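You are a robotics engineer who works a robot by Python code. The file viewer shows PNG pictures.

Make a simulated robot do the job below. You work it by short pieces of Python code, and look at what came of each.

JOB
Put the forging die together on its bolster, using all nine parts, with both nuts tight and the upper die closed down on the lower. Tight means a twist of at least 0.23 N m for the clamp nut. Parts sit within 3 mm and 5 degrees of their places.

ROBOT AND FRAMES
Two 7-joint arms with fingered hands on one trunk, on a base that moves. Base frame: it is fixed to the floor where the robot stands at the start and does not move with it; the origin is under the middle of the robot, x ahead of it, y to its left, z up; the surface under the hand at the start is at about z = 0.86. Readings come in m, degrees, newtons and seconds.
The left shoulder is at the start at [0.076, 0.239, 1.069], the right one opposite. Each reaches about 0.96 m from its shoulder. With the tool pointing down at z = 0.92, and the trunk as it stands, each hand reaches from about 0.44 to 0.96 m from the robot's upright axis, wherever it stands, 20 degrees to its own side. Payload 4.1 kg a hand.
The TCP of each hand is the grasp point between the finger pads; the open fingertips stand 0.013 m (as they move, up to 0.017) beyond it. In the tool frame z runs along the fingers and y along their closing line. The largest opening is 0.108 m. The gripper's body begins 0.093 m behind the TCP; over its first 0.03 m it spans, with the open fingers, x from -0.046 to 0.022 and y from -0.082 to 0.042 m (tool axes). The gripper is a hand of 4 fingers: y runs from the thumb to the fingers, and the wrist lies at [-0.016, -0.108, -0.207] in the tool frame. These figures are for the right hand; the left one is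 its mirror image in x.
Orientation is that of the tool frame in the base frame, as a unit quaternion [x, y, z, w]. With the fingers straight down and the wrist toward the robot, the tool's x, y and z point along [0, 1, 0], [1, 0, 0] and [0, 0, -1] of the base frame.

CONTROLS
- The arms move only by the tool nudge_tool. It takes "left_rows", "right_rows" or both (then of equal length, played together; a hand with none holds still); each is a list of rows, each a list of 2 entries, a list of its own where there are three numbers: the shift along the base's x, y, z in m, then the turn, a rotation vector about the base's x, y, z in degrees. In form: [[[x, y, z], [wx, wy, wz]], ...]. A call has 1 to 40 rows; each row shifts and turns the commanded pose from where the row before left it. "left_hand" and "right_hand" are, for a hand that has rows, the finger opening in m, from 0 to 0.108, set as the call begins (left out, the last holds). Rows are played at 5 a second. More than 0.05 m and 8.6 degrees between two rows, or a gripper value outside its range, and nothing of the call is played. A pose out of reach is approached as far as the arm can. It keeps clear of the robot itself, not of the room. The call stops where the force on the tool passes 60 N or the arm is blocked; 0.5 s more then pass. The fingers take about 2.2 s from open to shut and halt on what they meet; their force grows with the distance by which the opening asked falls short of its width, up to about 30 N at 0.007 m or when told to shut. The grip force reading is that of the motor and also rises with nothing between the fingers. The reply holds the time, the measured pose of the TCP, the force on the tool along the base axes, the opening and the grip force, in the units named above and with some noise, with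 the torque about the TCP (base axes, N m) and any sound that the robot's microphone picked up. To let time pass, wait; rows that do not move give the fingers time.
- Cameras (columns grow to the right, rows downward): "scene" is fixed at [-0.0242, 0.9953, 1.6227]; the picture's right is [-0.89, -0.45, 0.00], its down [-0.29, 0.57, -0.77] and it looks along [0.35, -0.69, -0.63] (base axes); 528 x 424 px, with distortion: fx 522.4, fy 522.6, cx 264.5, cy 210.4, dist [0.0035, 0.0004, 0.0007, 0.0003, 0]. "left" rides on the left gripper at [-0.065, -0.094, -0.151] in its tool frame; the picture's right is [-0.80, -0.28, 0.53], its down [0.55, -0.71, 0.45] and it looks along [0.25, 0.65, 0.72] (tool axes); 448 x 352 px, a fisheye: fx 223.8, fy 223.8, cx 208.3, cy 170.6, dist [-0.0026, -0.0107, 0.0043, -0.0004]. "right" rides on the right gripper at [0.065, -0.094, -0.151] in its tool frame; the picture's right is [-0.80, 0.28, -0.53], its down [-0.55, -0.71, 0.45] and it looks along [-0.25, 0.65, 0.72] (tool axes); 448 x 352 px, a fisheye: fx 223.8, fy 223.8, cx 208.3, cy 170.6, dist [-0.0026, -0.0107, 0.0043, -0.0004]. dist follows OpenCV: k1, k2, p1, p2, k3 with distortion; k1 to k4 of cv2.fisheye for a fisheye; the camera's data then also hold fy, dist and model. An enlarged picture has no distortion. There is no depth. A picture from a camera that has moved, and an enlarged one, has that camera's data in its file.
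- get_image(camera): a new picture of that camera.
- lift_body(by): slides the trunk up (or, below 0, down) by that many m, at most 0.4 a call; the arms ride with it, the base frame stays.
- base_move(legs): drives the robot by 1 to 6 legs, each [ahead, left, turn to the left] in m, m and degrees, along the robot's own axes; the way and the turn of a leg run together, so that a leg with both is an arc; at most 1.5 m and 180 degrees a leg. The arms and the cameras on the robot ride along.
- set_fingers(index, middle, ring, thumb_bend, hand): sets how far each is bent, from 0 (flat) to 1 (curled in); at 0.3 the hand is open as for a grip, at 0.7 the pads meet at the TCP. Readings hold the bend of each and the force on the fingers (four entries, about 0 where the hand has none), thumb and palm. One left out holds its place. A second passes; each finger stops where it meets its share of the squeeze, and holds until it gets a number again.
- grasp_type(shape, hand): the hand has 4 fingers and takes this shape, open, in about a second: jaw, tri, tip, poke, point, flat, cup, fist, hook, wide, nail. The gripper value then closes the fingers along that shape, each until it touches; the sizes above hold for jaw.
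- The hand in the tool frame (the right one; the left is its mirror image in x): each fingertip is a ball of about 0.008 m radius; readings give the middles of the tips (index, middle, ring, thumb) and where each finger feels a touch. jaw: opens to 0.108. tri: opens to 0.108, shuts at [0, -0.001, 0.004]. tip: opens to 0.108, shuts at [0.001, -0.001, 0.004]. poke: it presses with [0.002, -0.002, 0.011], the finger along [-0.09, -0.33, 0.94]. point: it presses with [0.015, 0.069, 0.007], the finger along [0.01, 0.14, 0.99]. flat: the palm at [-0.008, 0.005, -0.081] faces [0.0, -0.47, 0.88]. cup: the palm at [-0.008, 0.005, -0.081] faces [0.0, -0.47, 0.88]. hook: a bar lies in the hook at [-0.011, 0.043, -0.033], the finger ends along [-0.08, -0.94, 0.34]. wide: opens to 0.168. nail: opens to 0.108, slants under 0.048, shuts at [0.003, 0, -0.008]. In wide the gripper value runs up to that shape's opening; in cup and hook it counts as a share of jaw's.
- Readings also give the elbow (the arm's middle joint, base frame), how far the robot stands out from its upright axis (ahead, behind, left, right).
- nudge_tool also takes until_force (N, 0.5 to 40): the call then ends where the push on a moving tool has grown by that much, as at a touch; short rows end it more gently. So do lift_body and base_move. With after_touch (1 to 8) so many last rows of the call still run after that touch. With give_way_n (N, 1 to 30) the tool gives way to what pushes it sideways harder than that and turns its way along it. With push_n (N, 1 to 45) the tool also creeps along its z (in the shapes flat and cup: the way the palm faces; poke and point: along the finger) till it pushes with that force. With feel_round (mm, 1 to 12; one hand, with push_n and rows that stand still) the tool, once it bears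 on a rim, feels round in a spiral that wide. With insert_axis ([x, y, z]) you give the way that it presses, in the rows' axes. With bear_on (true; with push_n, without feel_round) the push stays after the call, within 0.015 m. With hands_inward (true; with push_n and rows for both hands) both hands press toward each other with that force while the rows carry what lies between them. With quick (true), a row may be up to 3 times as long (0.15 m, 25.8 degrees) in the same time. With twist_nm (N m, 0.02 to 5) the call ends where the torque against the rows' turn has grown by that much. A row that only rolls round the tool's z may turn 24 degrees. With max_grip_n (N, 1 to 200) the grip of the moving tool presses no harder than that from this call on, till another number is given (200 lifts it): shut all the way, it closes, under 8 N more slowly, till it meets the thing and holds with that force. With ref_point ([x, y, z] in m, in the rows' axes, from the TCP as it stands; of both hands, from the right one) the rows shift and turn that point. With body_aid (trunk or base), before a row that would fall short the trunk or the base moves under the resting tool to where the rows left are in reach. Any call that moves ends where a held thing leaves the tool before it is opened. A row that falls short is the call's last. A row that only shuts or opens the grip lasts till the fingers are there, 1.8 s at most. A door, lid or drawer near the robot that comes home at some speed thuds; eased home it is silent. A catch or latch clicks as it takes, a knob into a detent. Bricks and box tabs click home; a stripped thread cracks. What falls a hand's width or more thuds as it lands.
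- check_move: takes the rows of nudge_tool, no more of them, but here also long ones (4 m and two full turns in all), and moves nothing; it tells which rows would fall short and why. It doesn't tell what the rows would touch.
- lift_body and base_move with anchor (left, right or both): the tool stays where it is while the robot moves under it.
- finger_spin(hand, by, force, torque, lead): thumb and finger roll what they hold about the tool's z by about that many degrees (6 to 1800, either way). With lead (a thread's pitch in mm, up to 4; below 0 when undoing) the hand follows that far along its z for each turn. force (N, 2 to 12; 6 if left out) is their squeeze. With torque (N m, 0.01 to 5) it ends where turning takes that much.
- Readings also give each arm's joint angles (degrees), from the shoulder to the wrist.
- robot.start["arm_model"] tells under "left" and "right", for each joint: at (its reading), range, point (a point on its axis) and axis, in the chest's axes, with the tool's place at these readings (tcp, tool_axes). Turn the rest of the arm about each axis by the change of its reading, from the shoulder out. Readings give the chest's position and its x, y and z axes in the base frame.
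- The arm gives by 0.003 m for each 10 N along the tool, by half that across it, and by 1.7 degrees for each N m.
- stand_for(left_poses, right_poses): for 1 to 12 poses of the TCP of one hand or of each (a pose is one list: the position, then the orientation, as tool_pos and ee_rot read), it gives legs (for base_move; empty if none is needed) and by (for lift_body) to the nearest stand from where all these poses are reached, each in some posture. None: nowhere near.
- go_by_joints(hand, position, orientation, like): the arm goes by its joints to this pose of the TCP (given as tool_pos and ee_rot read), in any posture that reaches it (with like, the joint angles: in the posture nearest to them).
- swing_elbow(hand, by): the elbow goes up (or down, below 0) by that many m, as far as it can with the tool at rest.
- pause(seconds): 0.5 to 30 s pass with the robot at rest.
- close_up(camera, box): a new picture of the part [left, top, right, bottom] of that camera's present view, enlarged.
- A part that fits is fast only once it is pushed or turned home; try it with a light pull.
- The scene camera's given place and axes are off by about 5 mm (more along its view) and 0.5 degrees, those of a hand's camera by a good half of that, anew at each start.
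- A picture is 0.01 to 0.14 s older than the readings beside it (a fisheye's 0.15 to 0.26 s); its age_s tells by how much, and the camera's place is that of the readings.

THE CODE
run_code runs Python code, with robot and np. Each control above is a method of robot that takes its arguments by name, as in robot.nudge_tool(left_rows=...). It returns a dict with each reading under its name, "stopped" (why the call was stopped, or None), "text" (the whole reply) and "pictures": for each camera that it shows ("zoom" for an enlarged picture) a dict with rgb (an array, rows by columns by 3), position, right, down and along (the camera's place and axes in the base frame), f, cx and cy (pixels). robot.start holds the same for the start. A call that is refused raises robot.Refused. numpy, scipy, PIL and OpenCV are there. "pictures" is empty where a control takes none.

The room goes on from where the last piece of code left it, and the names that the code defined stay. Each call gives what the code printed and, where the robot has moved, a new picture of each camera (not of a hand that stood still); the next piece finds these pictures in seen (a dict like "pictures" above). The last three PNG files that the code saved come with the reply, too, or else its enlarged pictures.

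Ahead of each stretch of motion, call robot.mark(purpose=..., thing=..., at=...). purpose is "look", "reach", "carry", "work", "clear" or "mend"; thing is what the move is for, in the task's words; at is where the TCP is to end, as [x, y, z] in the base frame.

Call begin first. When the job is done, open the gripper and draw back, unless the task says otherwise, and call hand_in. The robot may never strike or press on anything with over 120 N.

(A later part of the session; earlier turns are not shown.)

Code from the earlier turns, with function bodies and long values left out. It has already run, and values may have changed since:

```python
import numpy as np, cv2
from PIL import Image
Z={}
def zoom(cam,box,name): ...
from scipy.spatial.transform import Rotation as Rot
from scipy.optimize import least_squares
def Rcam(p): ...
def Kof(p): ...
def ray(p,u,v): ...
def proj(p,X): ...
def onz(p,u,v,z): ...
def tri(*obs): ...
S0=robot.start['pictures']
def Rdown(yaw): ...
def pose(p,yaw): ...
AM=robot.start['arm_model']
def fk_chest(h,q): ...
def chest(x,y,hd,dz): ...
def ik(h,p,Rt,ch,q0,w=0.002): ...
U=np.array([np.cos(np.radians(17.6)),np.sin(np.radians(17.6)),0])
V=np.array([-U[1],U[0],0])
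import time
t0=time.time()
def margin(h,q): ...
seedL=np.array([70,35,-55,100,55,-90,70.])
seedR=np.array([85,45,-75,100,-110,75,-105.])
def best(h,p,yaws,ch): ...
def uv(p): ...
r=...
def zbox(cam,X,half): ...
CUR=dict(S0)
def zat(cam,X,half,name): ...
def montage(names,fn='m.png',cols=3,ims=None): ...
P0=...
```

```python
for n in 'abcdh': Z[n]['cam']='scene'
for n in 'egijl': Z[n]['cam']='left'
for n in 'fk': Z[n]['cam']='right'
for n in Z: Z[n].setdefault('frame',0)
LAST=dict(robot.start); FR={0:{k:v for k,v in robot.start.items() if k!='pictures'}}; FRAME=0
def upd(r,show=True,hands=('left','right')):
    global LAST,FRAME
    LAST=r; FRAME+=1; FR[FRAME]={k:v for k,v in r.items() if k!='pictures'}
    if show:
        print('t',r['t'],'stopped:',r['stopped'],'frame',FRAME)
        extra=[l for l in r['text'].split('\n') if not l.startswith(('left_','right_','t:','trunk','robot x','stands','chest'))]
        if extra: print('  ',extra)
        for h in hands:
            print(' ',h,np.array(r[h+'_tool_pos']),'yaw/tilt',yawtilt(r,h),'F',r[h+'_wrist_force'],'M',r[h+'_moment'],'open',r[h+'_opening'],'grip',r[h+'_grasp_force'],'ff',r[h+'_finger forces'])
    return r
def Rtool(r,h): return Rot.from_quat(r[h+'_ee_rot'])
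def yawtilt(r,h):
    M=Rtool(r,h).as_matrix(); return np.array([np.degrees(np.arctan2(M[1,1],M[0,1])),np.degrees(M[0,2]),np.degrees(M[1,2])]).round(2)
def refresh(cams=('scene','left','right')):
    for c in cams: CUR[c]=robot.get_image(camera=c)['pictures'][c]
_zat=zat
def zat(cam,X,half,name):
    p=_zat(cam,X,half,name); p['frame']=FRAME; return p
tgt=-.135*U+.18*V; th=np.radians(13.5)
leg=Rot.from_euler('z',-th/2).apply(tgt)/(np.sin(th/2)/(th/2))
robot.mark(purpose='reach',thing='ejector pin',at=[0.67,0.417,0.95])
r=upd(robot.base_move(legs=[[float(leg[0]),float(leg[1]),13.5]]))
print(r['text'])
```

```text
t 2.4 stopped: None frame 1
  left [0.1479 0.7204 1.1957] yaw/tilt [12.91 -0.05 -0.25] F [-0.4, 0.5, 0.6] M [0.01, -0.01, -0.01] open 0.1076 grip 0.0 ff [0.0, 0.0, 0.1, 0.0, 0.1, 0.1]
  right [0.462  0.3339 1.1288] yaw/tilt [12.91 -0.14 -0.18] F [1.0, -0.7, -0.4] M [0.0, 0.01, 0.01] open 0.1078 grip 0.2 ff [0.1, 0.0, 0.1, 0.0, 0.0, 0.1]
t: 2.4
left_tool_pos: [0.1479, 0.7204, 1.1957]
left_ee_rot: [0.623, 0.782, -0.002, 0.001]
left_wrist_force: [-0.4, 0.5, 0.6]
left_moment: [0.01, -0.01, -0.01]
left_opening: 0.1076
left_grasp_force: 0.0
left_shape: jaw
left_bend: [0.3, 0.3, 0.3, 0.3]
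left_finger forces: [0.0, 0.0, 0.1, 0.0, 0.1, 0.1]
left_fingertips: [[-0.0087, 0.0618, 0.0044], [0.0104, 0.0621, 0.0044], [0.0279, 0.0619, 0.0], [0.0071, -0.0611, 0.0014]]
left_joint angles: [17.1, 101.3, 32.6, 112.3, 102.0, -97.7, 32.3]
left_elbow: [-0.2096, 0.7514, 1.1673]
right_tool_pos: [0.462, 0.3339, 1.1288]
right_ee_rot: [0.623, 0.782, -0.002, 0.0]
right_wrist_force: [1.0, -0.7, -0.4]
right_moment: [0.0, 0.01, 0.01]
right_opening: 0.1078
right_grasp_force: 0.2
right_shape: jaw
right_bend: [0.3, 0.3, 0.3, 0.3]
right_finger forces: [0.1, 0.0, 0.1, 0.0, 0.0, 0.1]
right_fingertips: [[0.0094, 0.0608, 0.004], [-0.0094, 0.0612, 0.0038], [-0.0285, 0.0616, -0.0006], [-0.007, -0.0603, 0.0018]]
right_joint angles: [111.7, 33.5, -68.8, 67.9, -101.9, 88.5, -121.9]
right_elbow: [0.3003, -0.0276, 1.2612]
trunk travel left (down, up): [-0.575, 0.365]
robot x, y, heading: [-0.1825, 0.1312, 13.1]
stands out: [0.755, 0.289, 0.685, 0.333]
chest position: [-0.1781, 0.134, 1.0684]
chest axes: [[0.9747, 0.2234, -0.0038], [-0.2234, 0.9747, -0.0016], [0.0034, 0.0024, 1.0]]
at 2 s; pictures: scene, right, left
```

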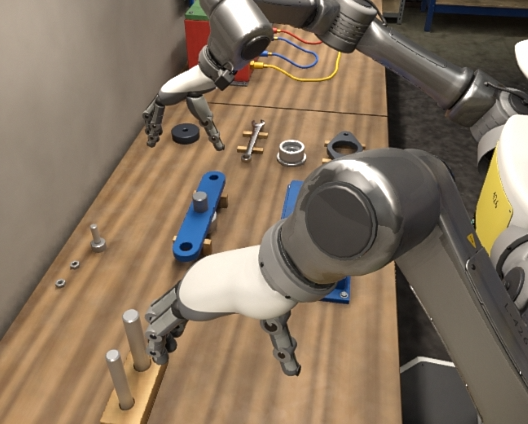

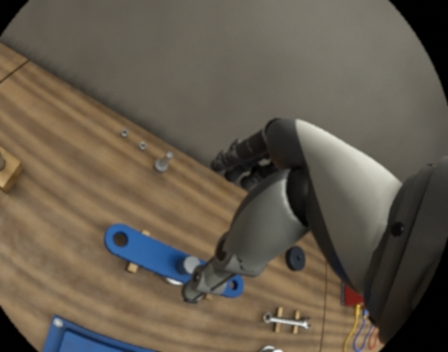

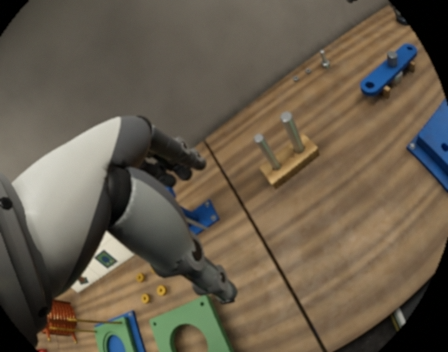

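```python
CUR.update(seen)
P0.update(ej=[.672,.417,.88],nuts=[.67,.51,.855],die=[.4325,-.063,.88],ring=[.3125,-.134,.88],bol=[.2566,.2,.89])
for n,hf in (('ej',18),('nuts',18),('upL',22),('shank',22),('upR',22),('pad',22),('wr',26),('die',26)): zat('right',P0[n],hf,'R1'+n)
for n,hf in (('ej',18),('pil',26),('upL',20),('shank',20)): zat('left',P0[n],hf,'L1'+n)
montage([n for n in Z if n.startswith('R1')],'m1.png',4)
zat('left',[.22,.31,.89],30,'L1h1'); zat('right',[.3,.3,.89],50,'R1bol')
for n in ('die','wr','pad','upR'): zat('scene',P0[n],44,'S1'+n)
montage([n for n in Z if n.startswith('L1')]+['R1bol'],'m2.png',3)
montage([n for n in Z if n.startswith('S1')]+['S0upL','S0pil'],'m3.png',3)
```

```text
at 2 s; pictures: m1.png, m2.png, m3.png
```

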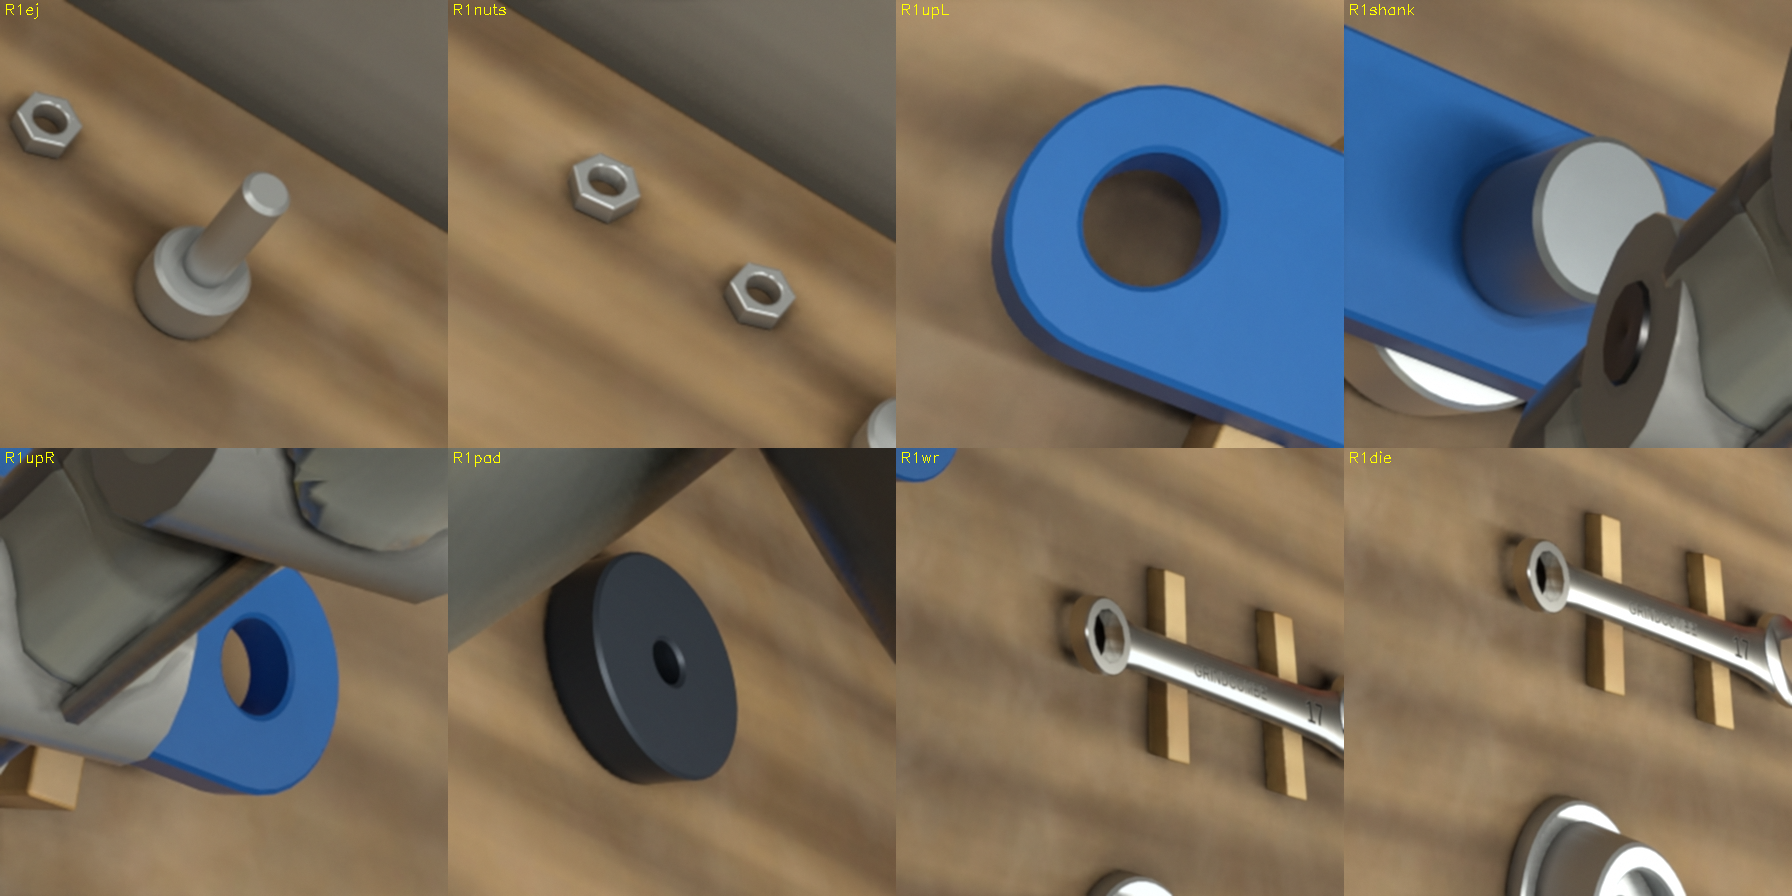

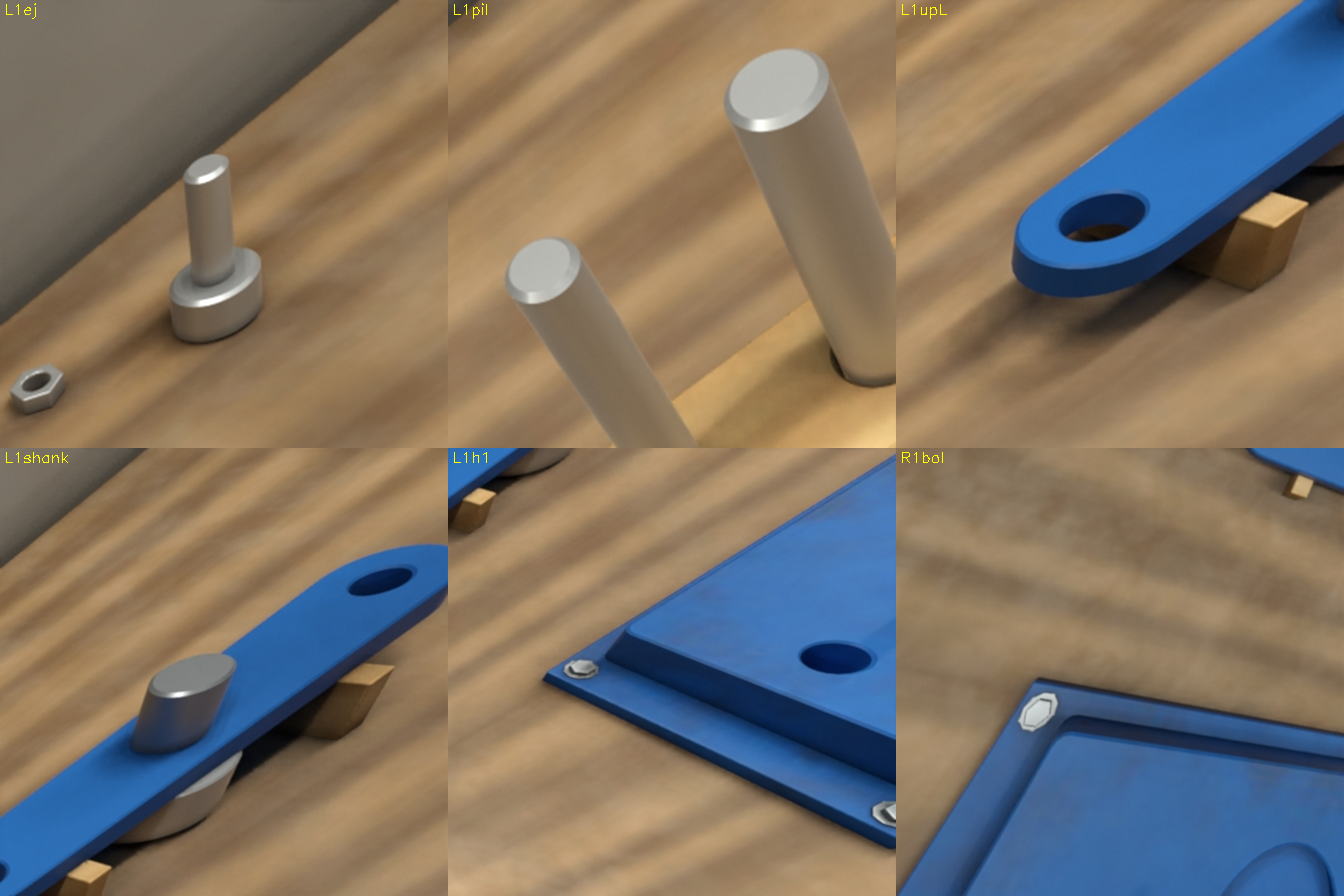

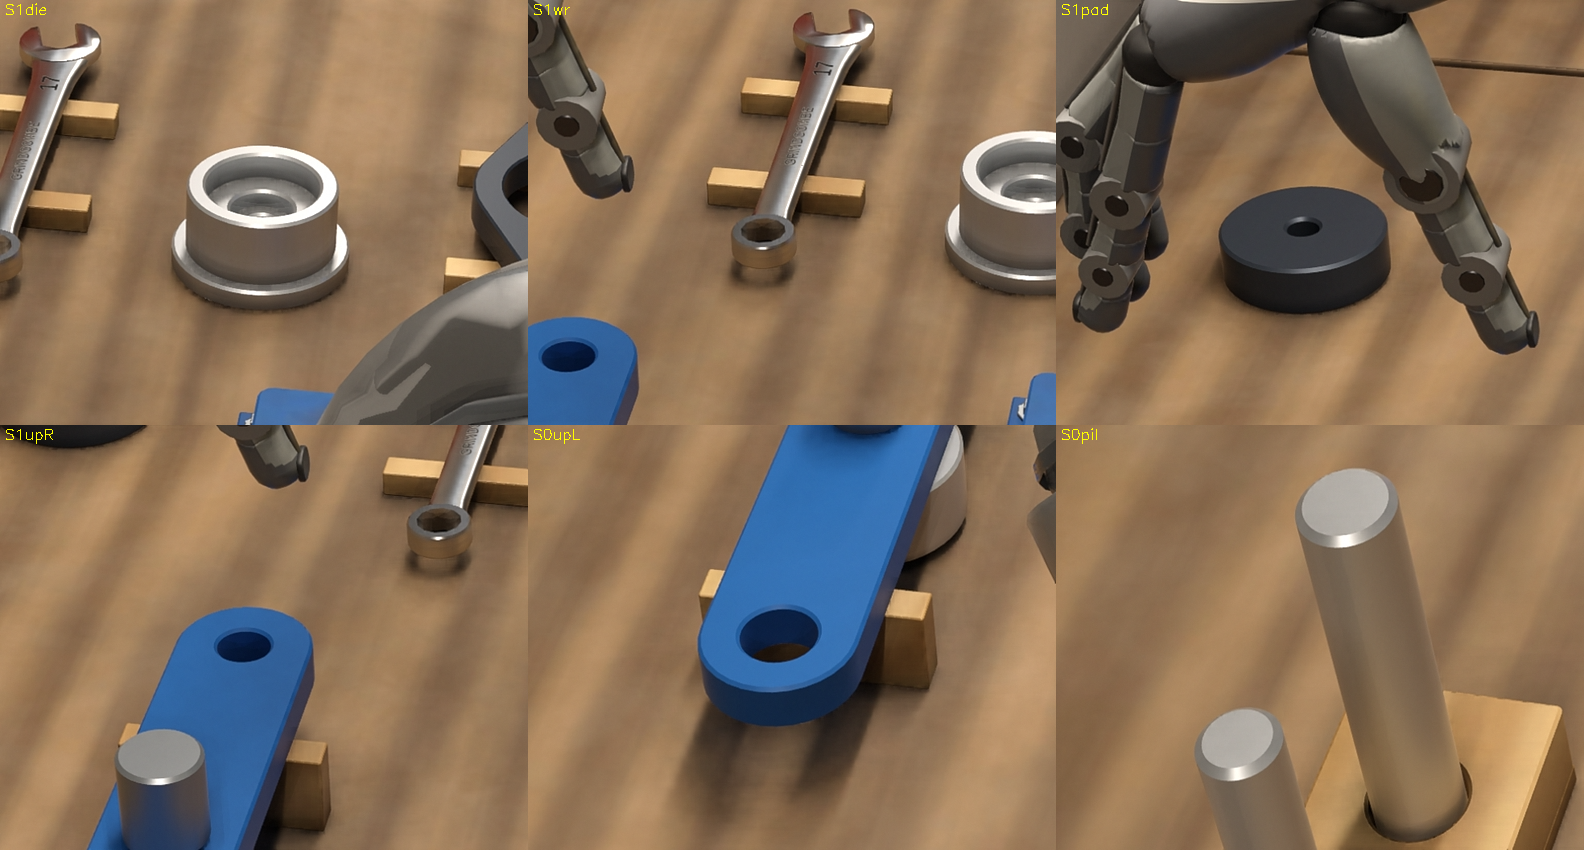

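```python
for h in ('left','right'):
    for fr,p in ((0,S0[h]),(1,CUR[h])):
        r=FR[fr]; Rt=Rtool(r,h); print(h,fr,Rt.inv().apply(p['position']-np.array(r[h+'_tool_pos'])),Rt.inv().apply(p['along']),Rt.inv().apply(p['right']))
OBS={
'ejtop':[('c',304,75),('l',297,84),('R1ej',265,193),('L1ej',206,167)],
'nut1':[('c',213,253),('l',175,243),('R1ej',49,118),('R1nuts',315,290),('L1ej',36,380)],
'nut2':[('c',146,340),('l',66,341),('R1nuts',159,181)],
'pad':[('L0pad',181,255),('R0pad',221,214),('R1pad',221,213),('S1pad',247,226)],
'upL':[('L0upL',210,216),('R1upL',256,218),('L1upL',207,216),('S0upL',251,208)],
'upR':[('L0upR',198,234),('R0upR',305,94),('L1shank',380,133),('S1upR',244,220),('R1upR',256,218)],
'shank':[('L0shank',210,230),('L1shank',193,226),('S1upR',161,329)],
'pilB':[('L0pil',296,170),('L1pil',328,86),('S0pil',289,78)],
'pilS':[('L0pil',126,348),('L1pil',93,268),('S0pil',181,313)],
'wr':[('R0wr',236,321),('R1wr',213,188),('S1wr',235,231)],
'bolt':[('L1h1',134,217),('R1bol',142,263),('g',258,176)],
}
def toolpt(fr,h,x): r=FR[fr]; return np.array(r[h+'_tool_pos'])+Rtool(r,h).apply(x)
KNOWN=[('S1pad',452,332,toolpt(1,'right',FR[1]['right_fingertips'][3]),.002),('S1pad',47,308,toolpt(1,'right',FR[1]['right_fingertips'][0]),.002)]
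CAL={c:np.zeros(6) for c in ('scene','left','right')}
FCOR={}
def corr(p,cal=None,fc=None,cam=None):
    cam=cam or p['cam']; d=(cal or CAL)[cam]; Rc=Rcam(p)
    Rn=Rot.from_rotvec(d[3:]).as_matrix()@Rc; pos=np.array(p['position'])+Rc.T@d[:3]
    f=(FCOR if fc is None else fc).get((cam,p.get('frame')))
    if f is not None: Rn=Rn@Rot.from_rotvec(f[3:]).as_matrix(); pos=pos+f[:3]
    q=dict(p); q.update(position=pos,right=Rn[0],down=Rn[1],along=Rn[2]); return q
PT={}
SIGF=np.r_[[.0004]*3,[np.radians(.08)]*3]
def bundle(show=True,PRI=()):
    global CAL,FCOR
    names=list(OBS); cams=['scene','left','right']
    fkeys=sorted({(Z[o[0]]['cam'],Z[o[0]]['frame']) for n in names for o in OBS[n] if Z[o[0]]['cam']!='scene'})
    x0=np.r_[np.concatenate([CAL[c] for c in cams]),np.zeros(6*len(fkeys)),np.concatenate([PT[n] if n in PT else tri(*[(corr(Z[a]),u,v) for a,u,v,*_ in OBS[n]])[0] for n in names])]
    def unpack(x):
        cal={c:x[6*i:6*i+6] for i,c in enumerate(cams)}; fc={k:x[18+6*i:24+6*i] for i,k in enumerate(fkeys)}; P=x[18+6*len(fkeys):].reshape(-1,3); return cal,fc,P
    def f(x,det=False):
        cal,fc,P=unpack(x); res=[]; cache={}; D=[]
        def C(a):
            if a not in cache: cache[a]=corr(Z[a],cal,fc)
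            return cache[a]
        for n,X in zip(names,P):
            for a,u,v,*s in OBS[n]:
                e=(proj(C(a),X)-[u,v]); res.append(e/(s[0] if s else 1.2)); D.append((n,a,e.round(1)))
        for a,u,v,X,s in KNOWN:
            p=C(a); e=proj(p,X)-[u,v]; res.append(e/p['f']*np.linalg.norm(X-p['position'])/s); D.append(('known',a,e.round(1)))
        res.append(cal['scene']/np.r_[.004,.004,.008,[np.radians(.4)]*3])
        for c in ('left','right'): res.append(cal[c]/np.r_[.0025,.0025,.004,[np.radians(.25)]*3])
        for k in fkeys: res.append(fc[k]/SIGF)
        Pd=dict(zip(names,P))
        for g in PRI: res.append(np.atleast_1d(g(Pd)))
        return D if det else np.concatenate(res)
    s=least_squares(f,x0,x_scale=.001,loss='soft_l1',f_scale=2)
    cal,fc,P=unpack(s.x); CAL={c:v.copy() for c,v in cal.items()}; FCOR={c:v.copy() for c,v in fc.items()}
    cov=np.linalg.inv(s.jac.T@s.jac); sd=np.sqrt(np.diag(cov)); sP=sd[18+6*len(fkeys):].reshape(-1,3)
    for n,X in zip(names,P): PT[n]=X.copy()
    if show:
        print('cost',s.cost)
        for i,c in enumerate(cams): print(c,(CAL[c][:3]*1000).round(1),np.degrees(CAL[c][3:]).round(2),'sd',(sd[6*i:6*i+3]*1000).round(1),np.degrees(sd[6*i+3:6*i+6]).round(2))
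        for k in fkeys: print(k,(FCOR[k][:3]*1000).round(1),np.degrees(FCOR[k][3:]).round(2))
        for n,X,e in zip(names,P,sP): print(n,X,'uv',uv(X)[:2],'sd',(e*1000).round(1))
        print([d for d in f(s.x,True) if np.abs(d[2]).max()>2.5])
PRI=[lambda P:(P['nut1'][2]-P['nut2'][2])/.0002,lambda P:(P['upL'][2]-P['upR'][2])/.0003]
bundle(PRI=PRI)
```

```text
left 0 [-0.0669 -0.0938 -0.1502] [0.2472 0.6512 0.7176] [-0.7983 -0.2829  0.5317]
left 1 [-0.0648 -0.0944 -0.1512] [0.2514 0.6492 0.7179] [-0.796  -0.2833  0.5349]
right 0 [ 0.067  -0.0924 -0.1526] [-0.2484  0.6499  0.7183] [-0.798   0.2832 -0.5322]
right 1 [ 0.0655 -0.0917 -0.1521] [-0.248   0.6493  0.719 ] [-0.7993  0.2821 -0.5306]
cost 17.25422898714391
scene [ 2.7 -6.7  7.8] [-0.27 -0.17 -0.21] sd [2.3 2.4 3.1] [0.13 0.13 0.17]
left [-0.  -3.3  3.4] [ 0.1  -0.16 -0.07] sd [1.7 1.7 1.8] [0.14 0.15 0.11]
right [-5.5 -1.4 -1.7] [-0.28 -0.3   0.11] sd [1.7 1.5 2.1] [0.17 0.16 0.14]
('left', 0) [ 0.1  0.1 -0.1] [-0.12 -0.01 -0.04]
('left', 1) [ 0.  -0.2  0.1] [0.13 0.01 0.05]
('right', 0) [ 0.  -0.2 -0.1] [0.05 0.01 0.02]
('right', 1) [-0.1  0.3  0.1] [-0.04  0.02 -0.03]
ejtop [0.6538 0.4174 0.926 ] uv [0.7494 0.2002] sd [2.1 2.  2.1]
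nut1 [0.663  0.4813 0.8709] uv [0.7775 0.2583] sd [2.2 2.  2.3]
nut2 [0.6525 0.5328 0.8709] uv [0.7831 0.3106] sd [2.3 2.  2.3]
pad [ 0.7392 -0.0446  0.8867] uv [ 0.6911 -0.266 ] sd [2.2 2.5 2.6]
upL [0.4587 0.3744 0.9145] uv [0.5504 0.2181] sd [1.8 1.8 1.9]
upR [0.5305 0.1472 0.9146] uv [ 0.5502 -0.0201] sd [1.8 2.  1.9]
shank [0.4948 0.2602 0.9508] uv [0.5503 0.0984] sd [1.8 1.9 2.1]
pilB [0.3794 0.6259 1.0192] uv [0.5508 0.4819] sd [1.9 1.7 1.9]
pilS [0.3583 0.6923 1.0193] uv [0.5509 0.5515] sd [2.  1.8 2. ]
wr [ 0.5271 -0.0059  0.8838] uv [ 0.5006 -0.165 ] sd [1.8 2.1 2.2]
bolt [0.275  0.3621 0.8799] uv [0.3717 0.262 ] sd [1.8 1.8 2.4]
[('known', 'S1pad', array([-2.7, -5.6])), ('known', 'S1pad', array([0.7, 3.6]))]
at 2 s; pictures: none, as the robot has not moved
```

```python
OBS['h1']=[('L1h1',390,209),('g',412,233),('j',411,226)]
bundle(False,PRI); print('h1',PT['h1'],uv(PT['h1']))
def C(n): return corr(Z[n])
def W(u,v,z): return u*U+v*V+np.array([0,0,z])
def circ(c,r,n=72,a0=0,a1=360):
    t=np.radians(np.linspace(a0,a1,n)); return np.array(c)+r*np.stack([np.cos(t),np.sin(t),0*t],1)
def over(n,curves,s=2,crop=None,col=(0,255,0),gain=1):
    p=C(n); im=np.clip(Z[n]['rgb'].astype(float)*gain,0,255).astype(np.uint8); im=cv2.resize(im,None,fx=s,fy=s,interpolation=cv2.INTER_CUBIC)
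    for cv in curves:
        q=np.atleast_2d(proj(p,cv)); q=(q+.5)*s-.5
        for a in q:
            if np.all(np.abs(a)<5000): cv2.circle(im,(int(round(a[0]*16)),int(round(a[1]*16))),14 if len(q)>1 else 40,col,-1,cv2.LINE_AA,4)
    if crop: im=im[crop[1]*s:crop[3]*s,crop[0]*s:crop[2]*s]
    return im
def fitc(n,pts,z):
    P=np.array([onz(C(n),u,v,z) for u,v in pts]); A=np.c_[2*P[:,:2],np.ones(len(P))]; s=np.linalg.lstsq(A,(P[:,:2]**2).sum(1),rcond=None)[0]
    c=np.array([s[0],s[1],z]); r=np.sqrt(s[2]+s[0]**2+s[1]**2); return c,r,np.abs(np.linalg.norm(P-c,axis=1)-r).max()
zb=PT['h1'][2]
for z in (zb,zb+.003):
    print(z,'h2',uv(onz(C('h'),251,102,z)),'stud1 foot',uv(onz(C('h'),242,173,z)))
    c,r,e=fitc('h',[(165,221),(190,211),(230,207),(280,218),(310,240),(327,275)],z); print('pocket',uv(c),r,e)
for z in (zb-.01,zb-.012): 
    c,r,e=fitc('h',[(192,288),(205,270),(228,265),(255,272),(266,290),(255,308),(200,303)],z); print('centre hole',uv(c),r,e)
for z in (.95,.96,.97): print(z,uv(onz(C('h'),249,84,z)),uv(onz(C('h'),225,280,z)))
e=PT['ejtop']
ims=[over(n,[circ(e,.005,24),circ(e-[0,0,.0015],.0065,24),circ([e[0],e[1],.863],.016,36),circ([e[0],e[1],.879],.016,36)]) for n in ('R1ej','l')]
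montage(['a','b'],'m1.png',2,ims)
```

```text
h1 [0.2218 0.2985 0.9055] [0.3017 0.2174 0.9055]
0.9054701861793811 h2 [ 0.3018 -0.0197  0.9055] stud1 foot [0.3018 0.0332 0.9055]
pocket [0.3017 0.0981 0.9055] 0.04038765551749321 0.0006010910837118688
0.9084701861793811 h2 [ 0.3017 -0.0157  0.9085] stud1 foot [0.3017 0.037  0.9085]
pocket [0.3016 0.1017 0.9085] 0.040218786682815706 0.0005985778021262225
centre hole [0.3013 0.1005 0.8955] 0.015765101467190512 0.0003923491329069599
centre hole [0.3014 0.0982 0.8935] 0.01580844210131856 0.0003934277596576406
0.95 [0.302  0.0273 0.95  ] [0.3016 0.1587 0.95  ]
0.96 [0.3017 0.041  0.96  ] [0.3012 0.1704 0.96  ]
0.97 [0.3013 0.0546 0.97  ] [0.3009 0.1821 0.97  ]
at 2 s; pictures: m1.png
```

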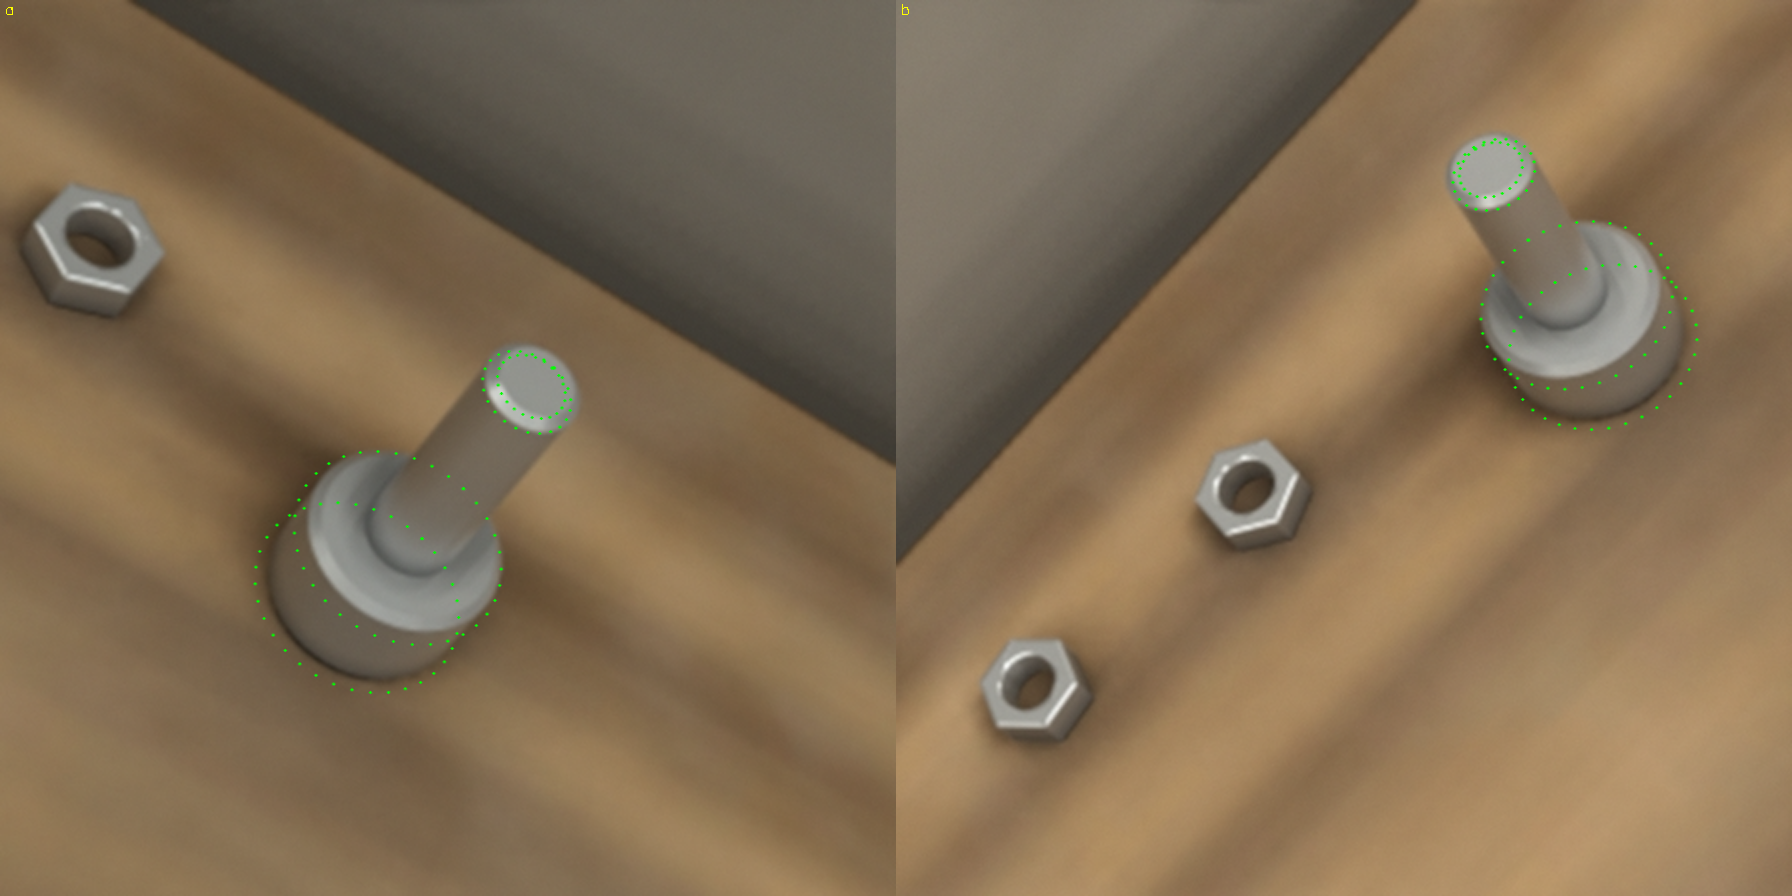

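```python
from scipy.interpolate import CubicSpline, PchipInterpolator
CMD={h:[np.array(LAST[h+'_tool_pos']),Rtool(LAST,h)] for h in ('left','right')}
for h in CMD: CMD[h][1]=Rdown(13.0)
def resync(h,keep_rot=True):
    CMD[h][0]=np.array(LAST[h+'_tool_pos'])
    if not keep_rot: CMD[h][1]=Rtool(LAST,h)
def chaikin(P,k=4):
    P=np.array(P,float)
    for _ in range(k):
        if len(P)<3: break
        Q=[P[0]]
        for i in range(len(P)-1):
            a,b=P[i],P[i+1]
            if i>0: Q.append(.75*a+.25*b)
            if i<len(P)-2: Q.append(.25*a+.75*b)
        Q.append(P[-1]); P=np.array(Q)
    return P
def sprof(n,ramp=.3):
    t=(np.arange(n)+.5)/n; w=np.minimum(1,np.minimum(t,1-t)/ramp); w=np.sin(w*np.pi/2); s=np.r_[0,np.cumsum(w)]; return s/s[-1]
def plan(h,wps,Rend=None,n=None,v=.04,w=7.,rs=(0,1),ramp=.3,start=None):
    p0,R0=start or CMD[h]; P=chaikin([p0]+[np.array(x,float) for x in wps]); L=np.r_[0,np.cumsum(np.linalg.norm(np.diff(P,axis=0),axis=1))]
    if Rend is None: Rend=R0
    elif np.isscalar(Rend): Rend=Rdown(Rend)
    rv=(Rend*R0.inv()).as_rotvec()
    def build(n):
        s=sprof(n,ramp); X=np.stack([np.interp(s*L[-1],L,P[:,i]) for i in range(3)],1) if L[-1]>1e-9 else np.repeat([p0],n+1,0)
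        a=np.clip((s-rs[0])/(rs[1]-rs[0]),0,1)
        if rs!=(0,1): a=.5*a+.5*(3*a**2-2*a**3)
        return np.diff(X,axis=0),np.outer(np.diff(a),np.degrees(rv))
    if n is None:
        n=1
        while True:
            d,o=build(n)
            if np.linalg.norm(d,axis=1).max()<=v and np.linalg.norm(o,axis=1).max()<=w: break
            n+=1
    d,o=build(n)
    return [[[float(x) for x in a],[float(x) for x in b]] for a,b in zip(d,o)]
def endof(h,rows,start=None):
    p,R=start or CMD[h]; p=p.copy()
    for a,b in rows: p=p+np.array(a); R=Rot.from_rotvec(np.radians(b))*R
    return [p,R]
ZR=[[0,0,0],[0,0,0]]
def go(left=None,right=None,show=True,**kw):
    a={}
    if left and right:
        n=max(len(left),len(right)); left=left+[ZR]*(n-len(left)); right=right+[ZR]*(n-len(right))
    if left: a['left_rows']=left
    if right: a['right_rows']=right
    r=robot.nudge_tool(**a,**kw); hs=[h for h,x in (('left',left),('right',right)) if x]
    upd(r,show,hs)
    for h,x in (('left',left),('right',right)):
        if x:
            CMD[h]=endof(h,x)
            if show: print('   cmd',CMD[h][0],'meas-cmd mm',((np.array(r[h+'_tool_pos'])-CMD[h][0])*1000).round(1),'rot',np.degrees((Rtool(r,h)*CMD[h][1].inv()).as_rotvec()).round(2),'elbow',r[h+'_elbow'],'q',r[h+'_joint angles'])
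            if r['stopped'] or any(k in kw for k in('push_n','give_way_n')): resync(h)
    return r
def curchest():
    return np.array(LAST['chest position']),np.array(LAST['chest axes']).T
CH=chest(-.1825,.1312,13.05,0)
BC=W(.3017,.0987,.9055); print(BC)
print(best('left',[BC[0],BC[1],.93],(-20,-35,-50,-60,-72),CH), best('left',[.654,.417,.915],(17,0,-20,-35),CH))
print(best('right',[.739,-.045,.885],(17,0,-10,-20),CH), best('right',[BC[0],BC[1],.92],(0,17,30),CH))
ej=PT['ejtop']; pad=PT['pad']
Lr=plan('left',[[.52,.50,1.15],[ej[0],ej[1],.975]],0,v=.046)
Rr=plan('right',[[.68,.04,1.10],[pad[0],pad[1],.95]],-3,n=len(Lr))
print(len(Lr)); print(robot.check_move(left_rows=Lr,right_rows=Rr)['text'])
```

```text
[0.2577 0.1853 0.9055]
[(-20, 4, 140, 3), (-35, 0, 140, 4), (-50, 0, 139, 24), (-60, 0, 137, 28), (-72, 0, 134, 32)] [(17, 0, 53, 44), (0, 0, 53, 49), (-20, 0, 45, 47), (-35, 1, 21, 40)]
[(17, 11, 47, 3), (0, 0, 39, 13), (-10, 0, 40, 26), (-20, 0, 39, 38)] [(0, 0, 128, 14), (17, 0, 132, 22), (30, 0, 133, 31)]
19
left hand would fall short: row 10, 11, 12, 13, 14, 15, 16, 17, 18 (row 10: joint 2 at its end (1 is at the shoulder); short by 0.02 m and 0.0 degrees; another posture of the arm reaches the last pose; with body_aid the robot looks for a place from which the rows are in reach)
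left fingertips at the last pose, as now bent (base frame): [[0.713, 0.408, 0.973], [0.714, 0.427, 0.973], [0.714, 0.445, 0.977], [0.591, 0.424, 0.975]]
right fingertips at the last pose, as now bent (base frame): [[0.8, -0.04, 0.947], [0.8, -0.059, 0.947], [0.799, -0.077, 0.951], [0.677, -0.049, 0.949]]
at 2 s; pictures: scene
```

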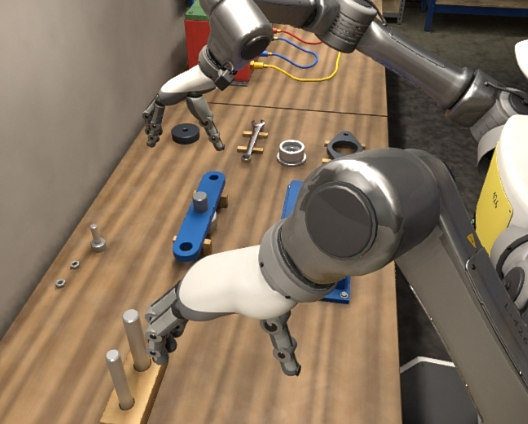

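```python
def chk(**k):
    t=robot.check_move(**k)['text']; return [l for l in t.split('\n') if 'fingertips at' not in l]
for name,wps,yaw,rs in [('straight',[[ej[0],ej[1],.975]],0,(0,1)),('down first',[[.2,.66,1.08],[.5,.48,1.08],[ej[0],ej[1],.975]],0,(0,1)),('in first',[[.25,.55,1.1],[.55,.44,1.06],[ej[0],ej[1],.975]],0,(0,1)),
   ('in first yaw',[[.25,.52,1.1],[.55,.44,1.06],[ej[0],ej[1],.975]],-15,(0,.5)),('in more',[[.25,.45,1.08],[.55,.42,1.04],[ej[0],ej[1],.975]],0,(0,1)),('low',[[.18,.62,1.02],[.35,.45,1.02],[.58,.42,1.02],[ej[0],ej[1],.975]],0,(0,1))]:
    Lr=plan('left',wps,yaw,v=.046,rs=rs); Rr=plan('right',[[.68,.04,1.10],[pad[0],pad[1],.95]],-8,n=len(Lr))
    print(name,len(Lr),chk(left_rows=Lr,right_rows=Rr))
```

```text
straight 18 ['every row is in reach']
down first 19 ['every row is in reach']
in first 19 ['left hand would fall short: row 11, 12, 13, 14, 15, 16, 17, 18, 19 (row 11: joint 1, 2 at its end (1 is at the shoulder); short by 0.008 m and 0.0 degrees; another posture of the arm reaches the last pose; with body_aid the robot looks for a place from which the rows are in reach)']
in first yaw 19 ['every row is in reach']
in more 20 ['left hand would fall short: row 12, 13, 14, 15, 16, 17, 18, 19, 20 (row 12: joint 1, 2 at its end (1 is at the shoulder); short by 0.023 m and 0.0 degrees; another posture of the arm reaches the last pose; with body_aid the robot looks for a place from which the rows are in reach)']
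low 21 ['every row is in reach']
at 2 s; pictures: scene
```

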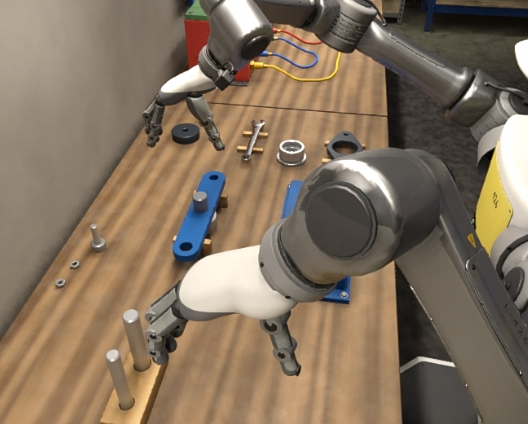

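```python
def longrows(h,lst,start=None):
    st=start or CMD[h]; rows=[]
    for p,y in lst:
        R=Rdown(y) if np.isscalar(y) else y
        row=[[float(x) for x in np.array(p)-st[0]],[float(x) for x in np.degrees((R*st[1].inv()).as_rotvec())]]; rows.append(row); st=[np.array(p,float),R]
    return rows
def chk(**k):
    r=robot.check_move(**k); return [l for l in r['text'].split('\n') if 'fingertips at' not in l]
for yaw in (0,-10):
  for name,wps in [('straight',[[ej[0],ej[1],.975]]),('down first',[[.22,.66,1.11],[.5,.49,1.07],[ej[0],ej[1],.975]])]:
    Lr=plan('left',wps,yaw,v=.046); st=endof('left',Lr)
    more=longrows('left',[([ej[0],ej[1],.915],yaw),([ej[0],ej[1],1.03],yaw),([BC[0],BC[1],1.03],-55),([BC[0],BC[1],.925],-55),([BC[0],BC[1],1.03],-55),([.65,.53,1.0],10),([.65,.53,.87],10),([.65,.53,1.0],10),(W(.3017,.164,1.0),-72),(W(.3017,.164,.93),-72)],st)
    Rr=plan('right',[[.68,.04,1.10],[pad[0],pad[1],.95]],-8,n=len(Lr))+[ZR]*len(more)
    print(yaw,name,len(Lr),chk(left_rows=Lr+more,right_rows=Rr))
```

```text
0 straight 18 ['every row is in reach']
0 down first 18 ['every row is in reach']
-10 straight 18 ['every row is in reach']
-10 down first 18 ['every row is in reach']
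at 2 s; pictures: scene
```

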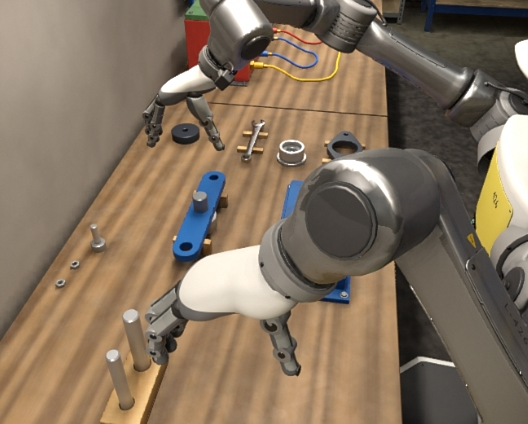

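```python
Lr=plan('left',[[.22,.66,1.125],[.5,.49,1.075],[ej[0],ej[1],.965]],-10,v=.046)
Rr=plan('right',[[.68,.04,1.10],[pad[0],pad[1],.945]],-8,n=len(Lr))
print(chk(left_rows=Lr,right_rows=Rr))
robot.mark(purpose='reach',thing='ejector pin',at=[float(ej[0]),float(ej[1]),.915])
r=go(Lr,Rr,left_hand=.045)
print(r['left_fingertips'],r['chest position'],r['robot x, y, heading'])
```

```text
['left hand would fall short: row 11, 12, 13, 14, 15, 16, 17, 18 (row 11: joint 1, 2 at its end (1 is at the shoulder); short by 0.042 m and 1.0 degrees; another posture of the arm reaches the last pose; with body_aid the robot looks for a place from which the rows are in reach)']
t 6.0 stopped: None frame 2
   ['left hand out of reach, approached as far as the arm can: row 11 (row 11: joint 1, 2 at its end (1 is at the shoulder); short by 0.039 m and 1.0 degrees)', "left joints allow a turn about the tool's z of: [20.0, 0.0]", "right joints allow a turn about the tool's z of: [70.0, -20.0]"]
  left [0.4358 0.5268 1.0815] yaw/tilt [-0.32  0.08 -0.08] F [0.5, 1.0, -0.8] M [-0.02, -0.02, -0.01] open 0.0441 grip 0.0 ff [0.0, 0.0, 0.1, 0.1, 0.0, 0.1]
  right [0.6638 0.0593 1.0821] yaw/tilt [-0.32  0.    0.16] F [-0.1, 0.3, -0.4] M [0.01, 0.05, 0.0] open 0.1078 grip 0.1 ff [0.0, 0.1, 0.0, 0.1, 0.0, 0.1]
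   cmd [0.6538 0.4174 0.965 ] meas-cmd mm [-218.   109.4  116.5] rot [-0.09 -0.07  9.68] elbow [-0.0035, 0.6527, 1.2644] q [-65.5, 146.0, 83.2, 96.8, 95.0, -57.9, 41.1]
   cmd [ 0.7392 -0.0446  0.945 ] meas-cmd mm [-75.4 103.9 137.1] rot [ 0.16 -0.01  7.68] elbow [0.3103, -0.1764, 1.2056] q [98.7, 53.7, -70.4, 55.2, -103.6, 77.8, -143.6]
[[-0.0092, 0.03, 0.004], [0.0102, 0.0298, 0.0039], [0.0272, 0.0309, 0.0003], [0.0039, -0.0315, 0.0033]] [-0.177, 0.132, 1.0671] [-0.1824, 0.1311, 13.1]
at 6 s; pictures: scene, right, left
```

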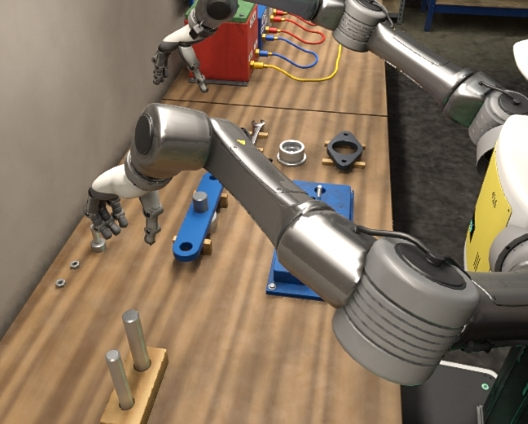

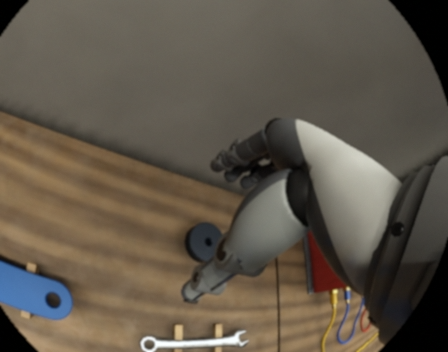

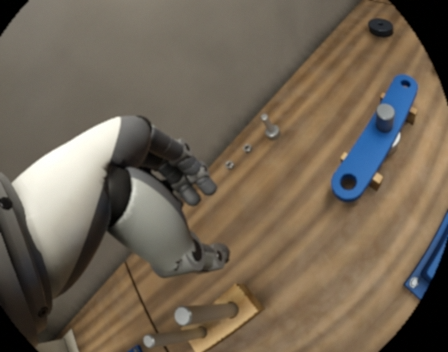

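```python
for h in CMD: resync(h); CMD[h][1]=Rdown(-.32)
CUR.update(seen)
for n,hf in (('ej',24),('nuts',20),('upL',26),('shank',26),('upR',22),('pad',22),('pil',36)): zat('left',PT.get(n,P0[n]),hf,'L2'+n)
for n,hf in (('pad',30),('wr',30),('upR',30)): zat('right',PT.get(n,P0[n]),hf,'R2'+n)
zat('scene',P0['ring'],44,'S2ring'); zat('scene',PT['bolt'],44,'S2bolt'); zat('scene',PT['ejtop'],44,'S2ej')
montage([n for n in Z if n[:2] in('L2','R2')],'m1.png',4)
q0=np.array(LAST['left_joint angles']); c,Rc=CH
for tgt,yaw in (([ej[0],ej[1],1.0],-10),([.55,.47,1.10],-10),([.42,.5,1.12],-10)):
  for seed in (seedL,[60,40,-20,60,60,-90,30],[100,50,-70,60,90,-70,40]):
    q1,e,er,pts=ik('left',tgt,Rdown(yaw),CH,seed); print(tgt,q1.round(0),round(e,4),pts[3])
    for t in np.linspace(0,1,7)[1:-1]:
        a,b,pts=fk_chest('left',q0+t*(q1-q0)); print('    ',(Rc@a+c).round(3),'toolz',(Rc@b)[:,2].round(2),'wrist',(Rc@pts[5]+c).round(2))
```

```text
[np.float64(0.6538333598882871), np.float64(0.41739249199328654), 1.0] [ 89.  26. -52.  46.  68. -70.  14.] 0.0 [0.2215 0.4895 1.1137]
     [0.32 0.8  1.24] toolz [ 0.24  0.15 -0.96] wrist [0.17 0.74 1.41]
     [0.172 0.992 1.201] toolz [ 0.36  0.08 -0.93] wrist [0.02 0.91 1.36]
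     [0.181 1.043 1.018] toolz [ 0.41 -0.17 -0.9 ] wrist [0.02 1.   1.18]
     [0.362 0.924 0.878] toolz [ 0.29 -0.42 -0.86] wrist [0.21 0.96 1.05]
     [0.559 0.682 0.884] toolz [ 0.05 -0.4  -0.91] wrist [0.44 0.75 1.07]
[np.float64(0.6538333598882871), np.float64(0.41739249199328654), 1.0] [ 86.  20. -36.  44.  54. -76.   9.] 0.0 [0.228  0.468  1.0903]
     [0.315 0.807 1.258] toolz [ 0.27  0.18 -0.95] wrist [0.16 0.74 1.42]
     [0.15  1.008 1.224] toolz [ 0.38  0.15 -0.91] wrist [-0.01  0.91  1.37]
     [0.148 1.07  1.03 ] toolz [ 0.42 -0.09 -0.9 ] wrist [-0.01  1.01  1.19]
     [0.336 0.958 0.875] toolz [ 0.31 -0.36 -0.88] wrist [0.18 0.97 1.05]
     [0.551 0.708 0.878] toolz [ 0.07 -0.38 -0.92] wrist [0.43 0.77 1.07]
[np.float64(0.6538333598882871), np.float64(0.41739249199328654), 1.0] [ 96.  30. -75.  48.  87. -61.  16.] 0.0 [0.2132 0.4997 1.1558]
     [0.324 0.795 1.22 ] toolz [ 0.22  0.1  -0.97] wrist [0.18 0.74 1.39]
     [0.192 0.977 1.172] toolz [ 0.36 -0.01 -0.93] wrist [0.03 0.92 1.33]
     [0.218 1.009 0.994] toolz [ 0.4  -0.27 -0.87] wrist [0.05 1.   1.16]
     [0.395 0.874 0.871] toolz [ 0.26 -0.5  -0.82] wrist [0.24 0.93 1.04]
     [0.569 0.64  0.884] toolz [ 0.02 -0.44 -0.9 ] wrist [0.46 0.73 1.07]
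[0.55, 0.47, 1.1] [ 85.  43. -43.  76.  70. -86.  23.] 0.0 [0.1677 0.5975 1.1282]
     [0.333 0.743 1.225] toolz [ 0.18  0.17 -0.97] wrist [0.19 0.69 1.4 ]
     [0.21  0.897 1.23 ] toolz [ 0.26  0.12 -0.96] wrist [0.06 0.82 1.4 ]
     [0.194 0.953 1.122] toolz [ 0.3  -0.08 -0.95] wrist [0.04 0.91 1.3 ]
     [0.311 0.885 1.024] toolz [ 0.23 -0.29 -0.93] wrist [0.16 0.9  1.21]
     [0.465 0.704 1.022] toolz [ 0.07 -0.3  -0.95] wrist [0.34 0.76 1.21]
[0.55, 0.47, 1.1] [ 81.  35. -27.  75.  58. -96.  18.] 0.0 [0.1896 0.5664 1.0878]
     [0.325 0.754 1.237] toolz [ 0.19  0.19 -0.96] wrist [0.18 0.69 1.41]
     [0.187 0.917 1.24 ] toolz [ 0.27  0.16 -0.95] wrist [0.04 0.83 1.4 ]
     [0.163 0.979 1.12 ] toolz [ 0.3  -0.04 -0.95] wrist [0.01 0.92 1.29]
     [0.286 0.913 1.009] toolz [ 0.23 -0.26 -0.94] wrist [0.14 0.92 1.19]
     [0.456 0.725 1.007] toolz [ 0.07 -0.29 -0.96] wrist [0.33 0.78 1.2 ]
[0.55, 0.47, 1.1] [ 99.  52. -71.  77.  89. -69.  27.] 0.0 [0.1347 0.6131 1.2092]
     [0.341 0.733 1.212] toolz [ 0.17  0.13 -0.98] wrist [0.2  0.69 1.39]
     [0.235 0.879 1.213] toolz [ 0.27  0.05 -0.96] wrist [0.08 0.82 1.38]
     [0.235 0.922 1.113] toolz [ 0.32 -0.16 -0.93] wrist [0.08 0.9  1.28]
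     [0.353 0.838 1.03 ] toolz [ 0.24 -0.36 -0.9 ] wrist [0.2  0.88 1.2 ]
     [0.485 0.659 1.033] toolz [ 0.07 -0.34 -0.94] wrist [0.36 0.73 1.22]
[0.42, 0.5, 1.12] [ 77.  59. -33. 104.  78. -94.  34.] 0.0 [0.0876 0.6828 1.117 ]
     [0.343 0.689 1.201] toolz [ 0.11  0.16 -0.98] wrist [0.21 0.64 1.39]
     [0.24  0.805 1.224] toolz [ 0.17  0.14 -0.98] wrist [0.1  0.74 1.4 ]
     [0.205 0.85  1.165] toolz [ 0.2  -0.01 -0.98] wrist [0.07 0.81 1.35]
     [0.261 0.807 1.098] toolz [ 0.16 -0.17 -0.97] wrist [0.12 0.81 1.29]
     [0.357 0.679 1.082] toolz [ 0.06 -0.2  -0.98] wrist [0.24 0.72 1.28]
[0.42, 0.5, 1.12] [  71.   47.  -18.  103.   68. -108.   30.] 0.0 [0.1291 0.6464 1.0613]
     [0.331 0.705 1.21 ] toolz [ 0.12  0.18 -0.98] wrist [0.2  0.65 1.4 ]
     [0.214 0.829 1.227] toolz [ 0.16  0.16 -0.97] wrist [0.08 0.76 1.41]
     [0.173 0.877 1.155] toolz [ 0.18  0.   -0.98] wrist [0.04 0.83 1.34]
     [0.237 0.832 1.076] toolz [ 0.14 -0.17 -0.97] wrist [0.1  0.83 1.27]
     [0.348 0.696 1.063] toolz [ 0.04 -0.2  -0.98] wrist [0.23 0.73 1.26]
[0.42, 0.5, 1.12] [ 98.  72. -68. 105.  92. -71.  36.] 0.0 [0.029  0.6936 1.224 ]
     [0.353 0.678 1.195] toolz [ 0.12  0.15 -0.98] wrist [0.22 0.64 1.38]
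     [0.263 0.788 1.22 ] toolz [ 0.19  0.12 -0.97] wrist [0.12 0.73 1.4 ]
     [0.239 0.825 1.168] toolz [ 0.24 -0.04 -0.97] wrist [0.09 0.8  1.35]
     [0.298 0.772 1.11 ] toolz [ 0.2  -0.21 -0.96] wrist [0.15 0.79 1.29]
     [0.379 0.644 1.096] toolz [ 0.09 -0.22 -0.97] wrist [0.25 0.69 1.29]
at 6 s; pictures: m1.png
```

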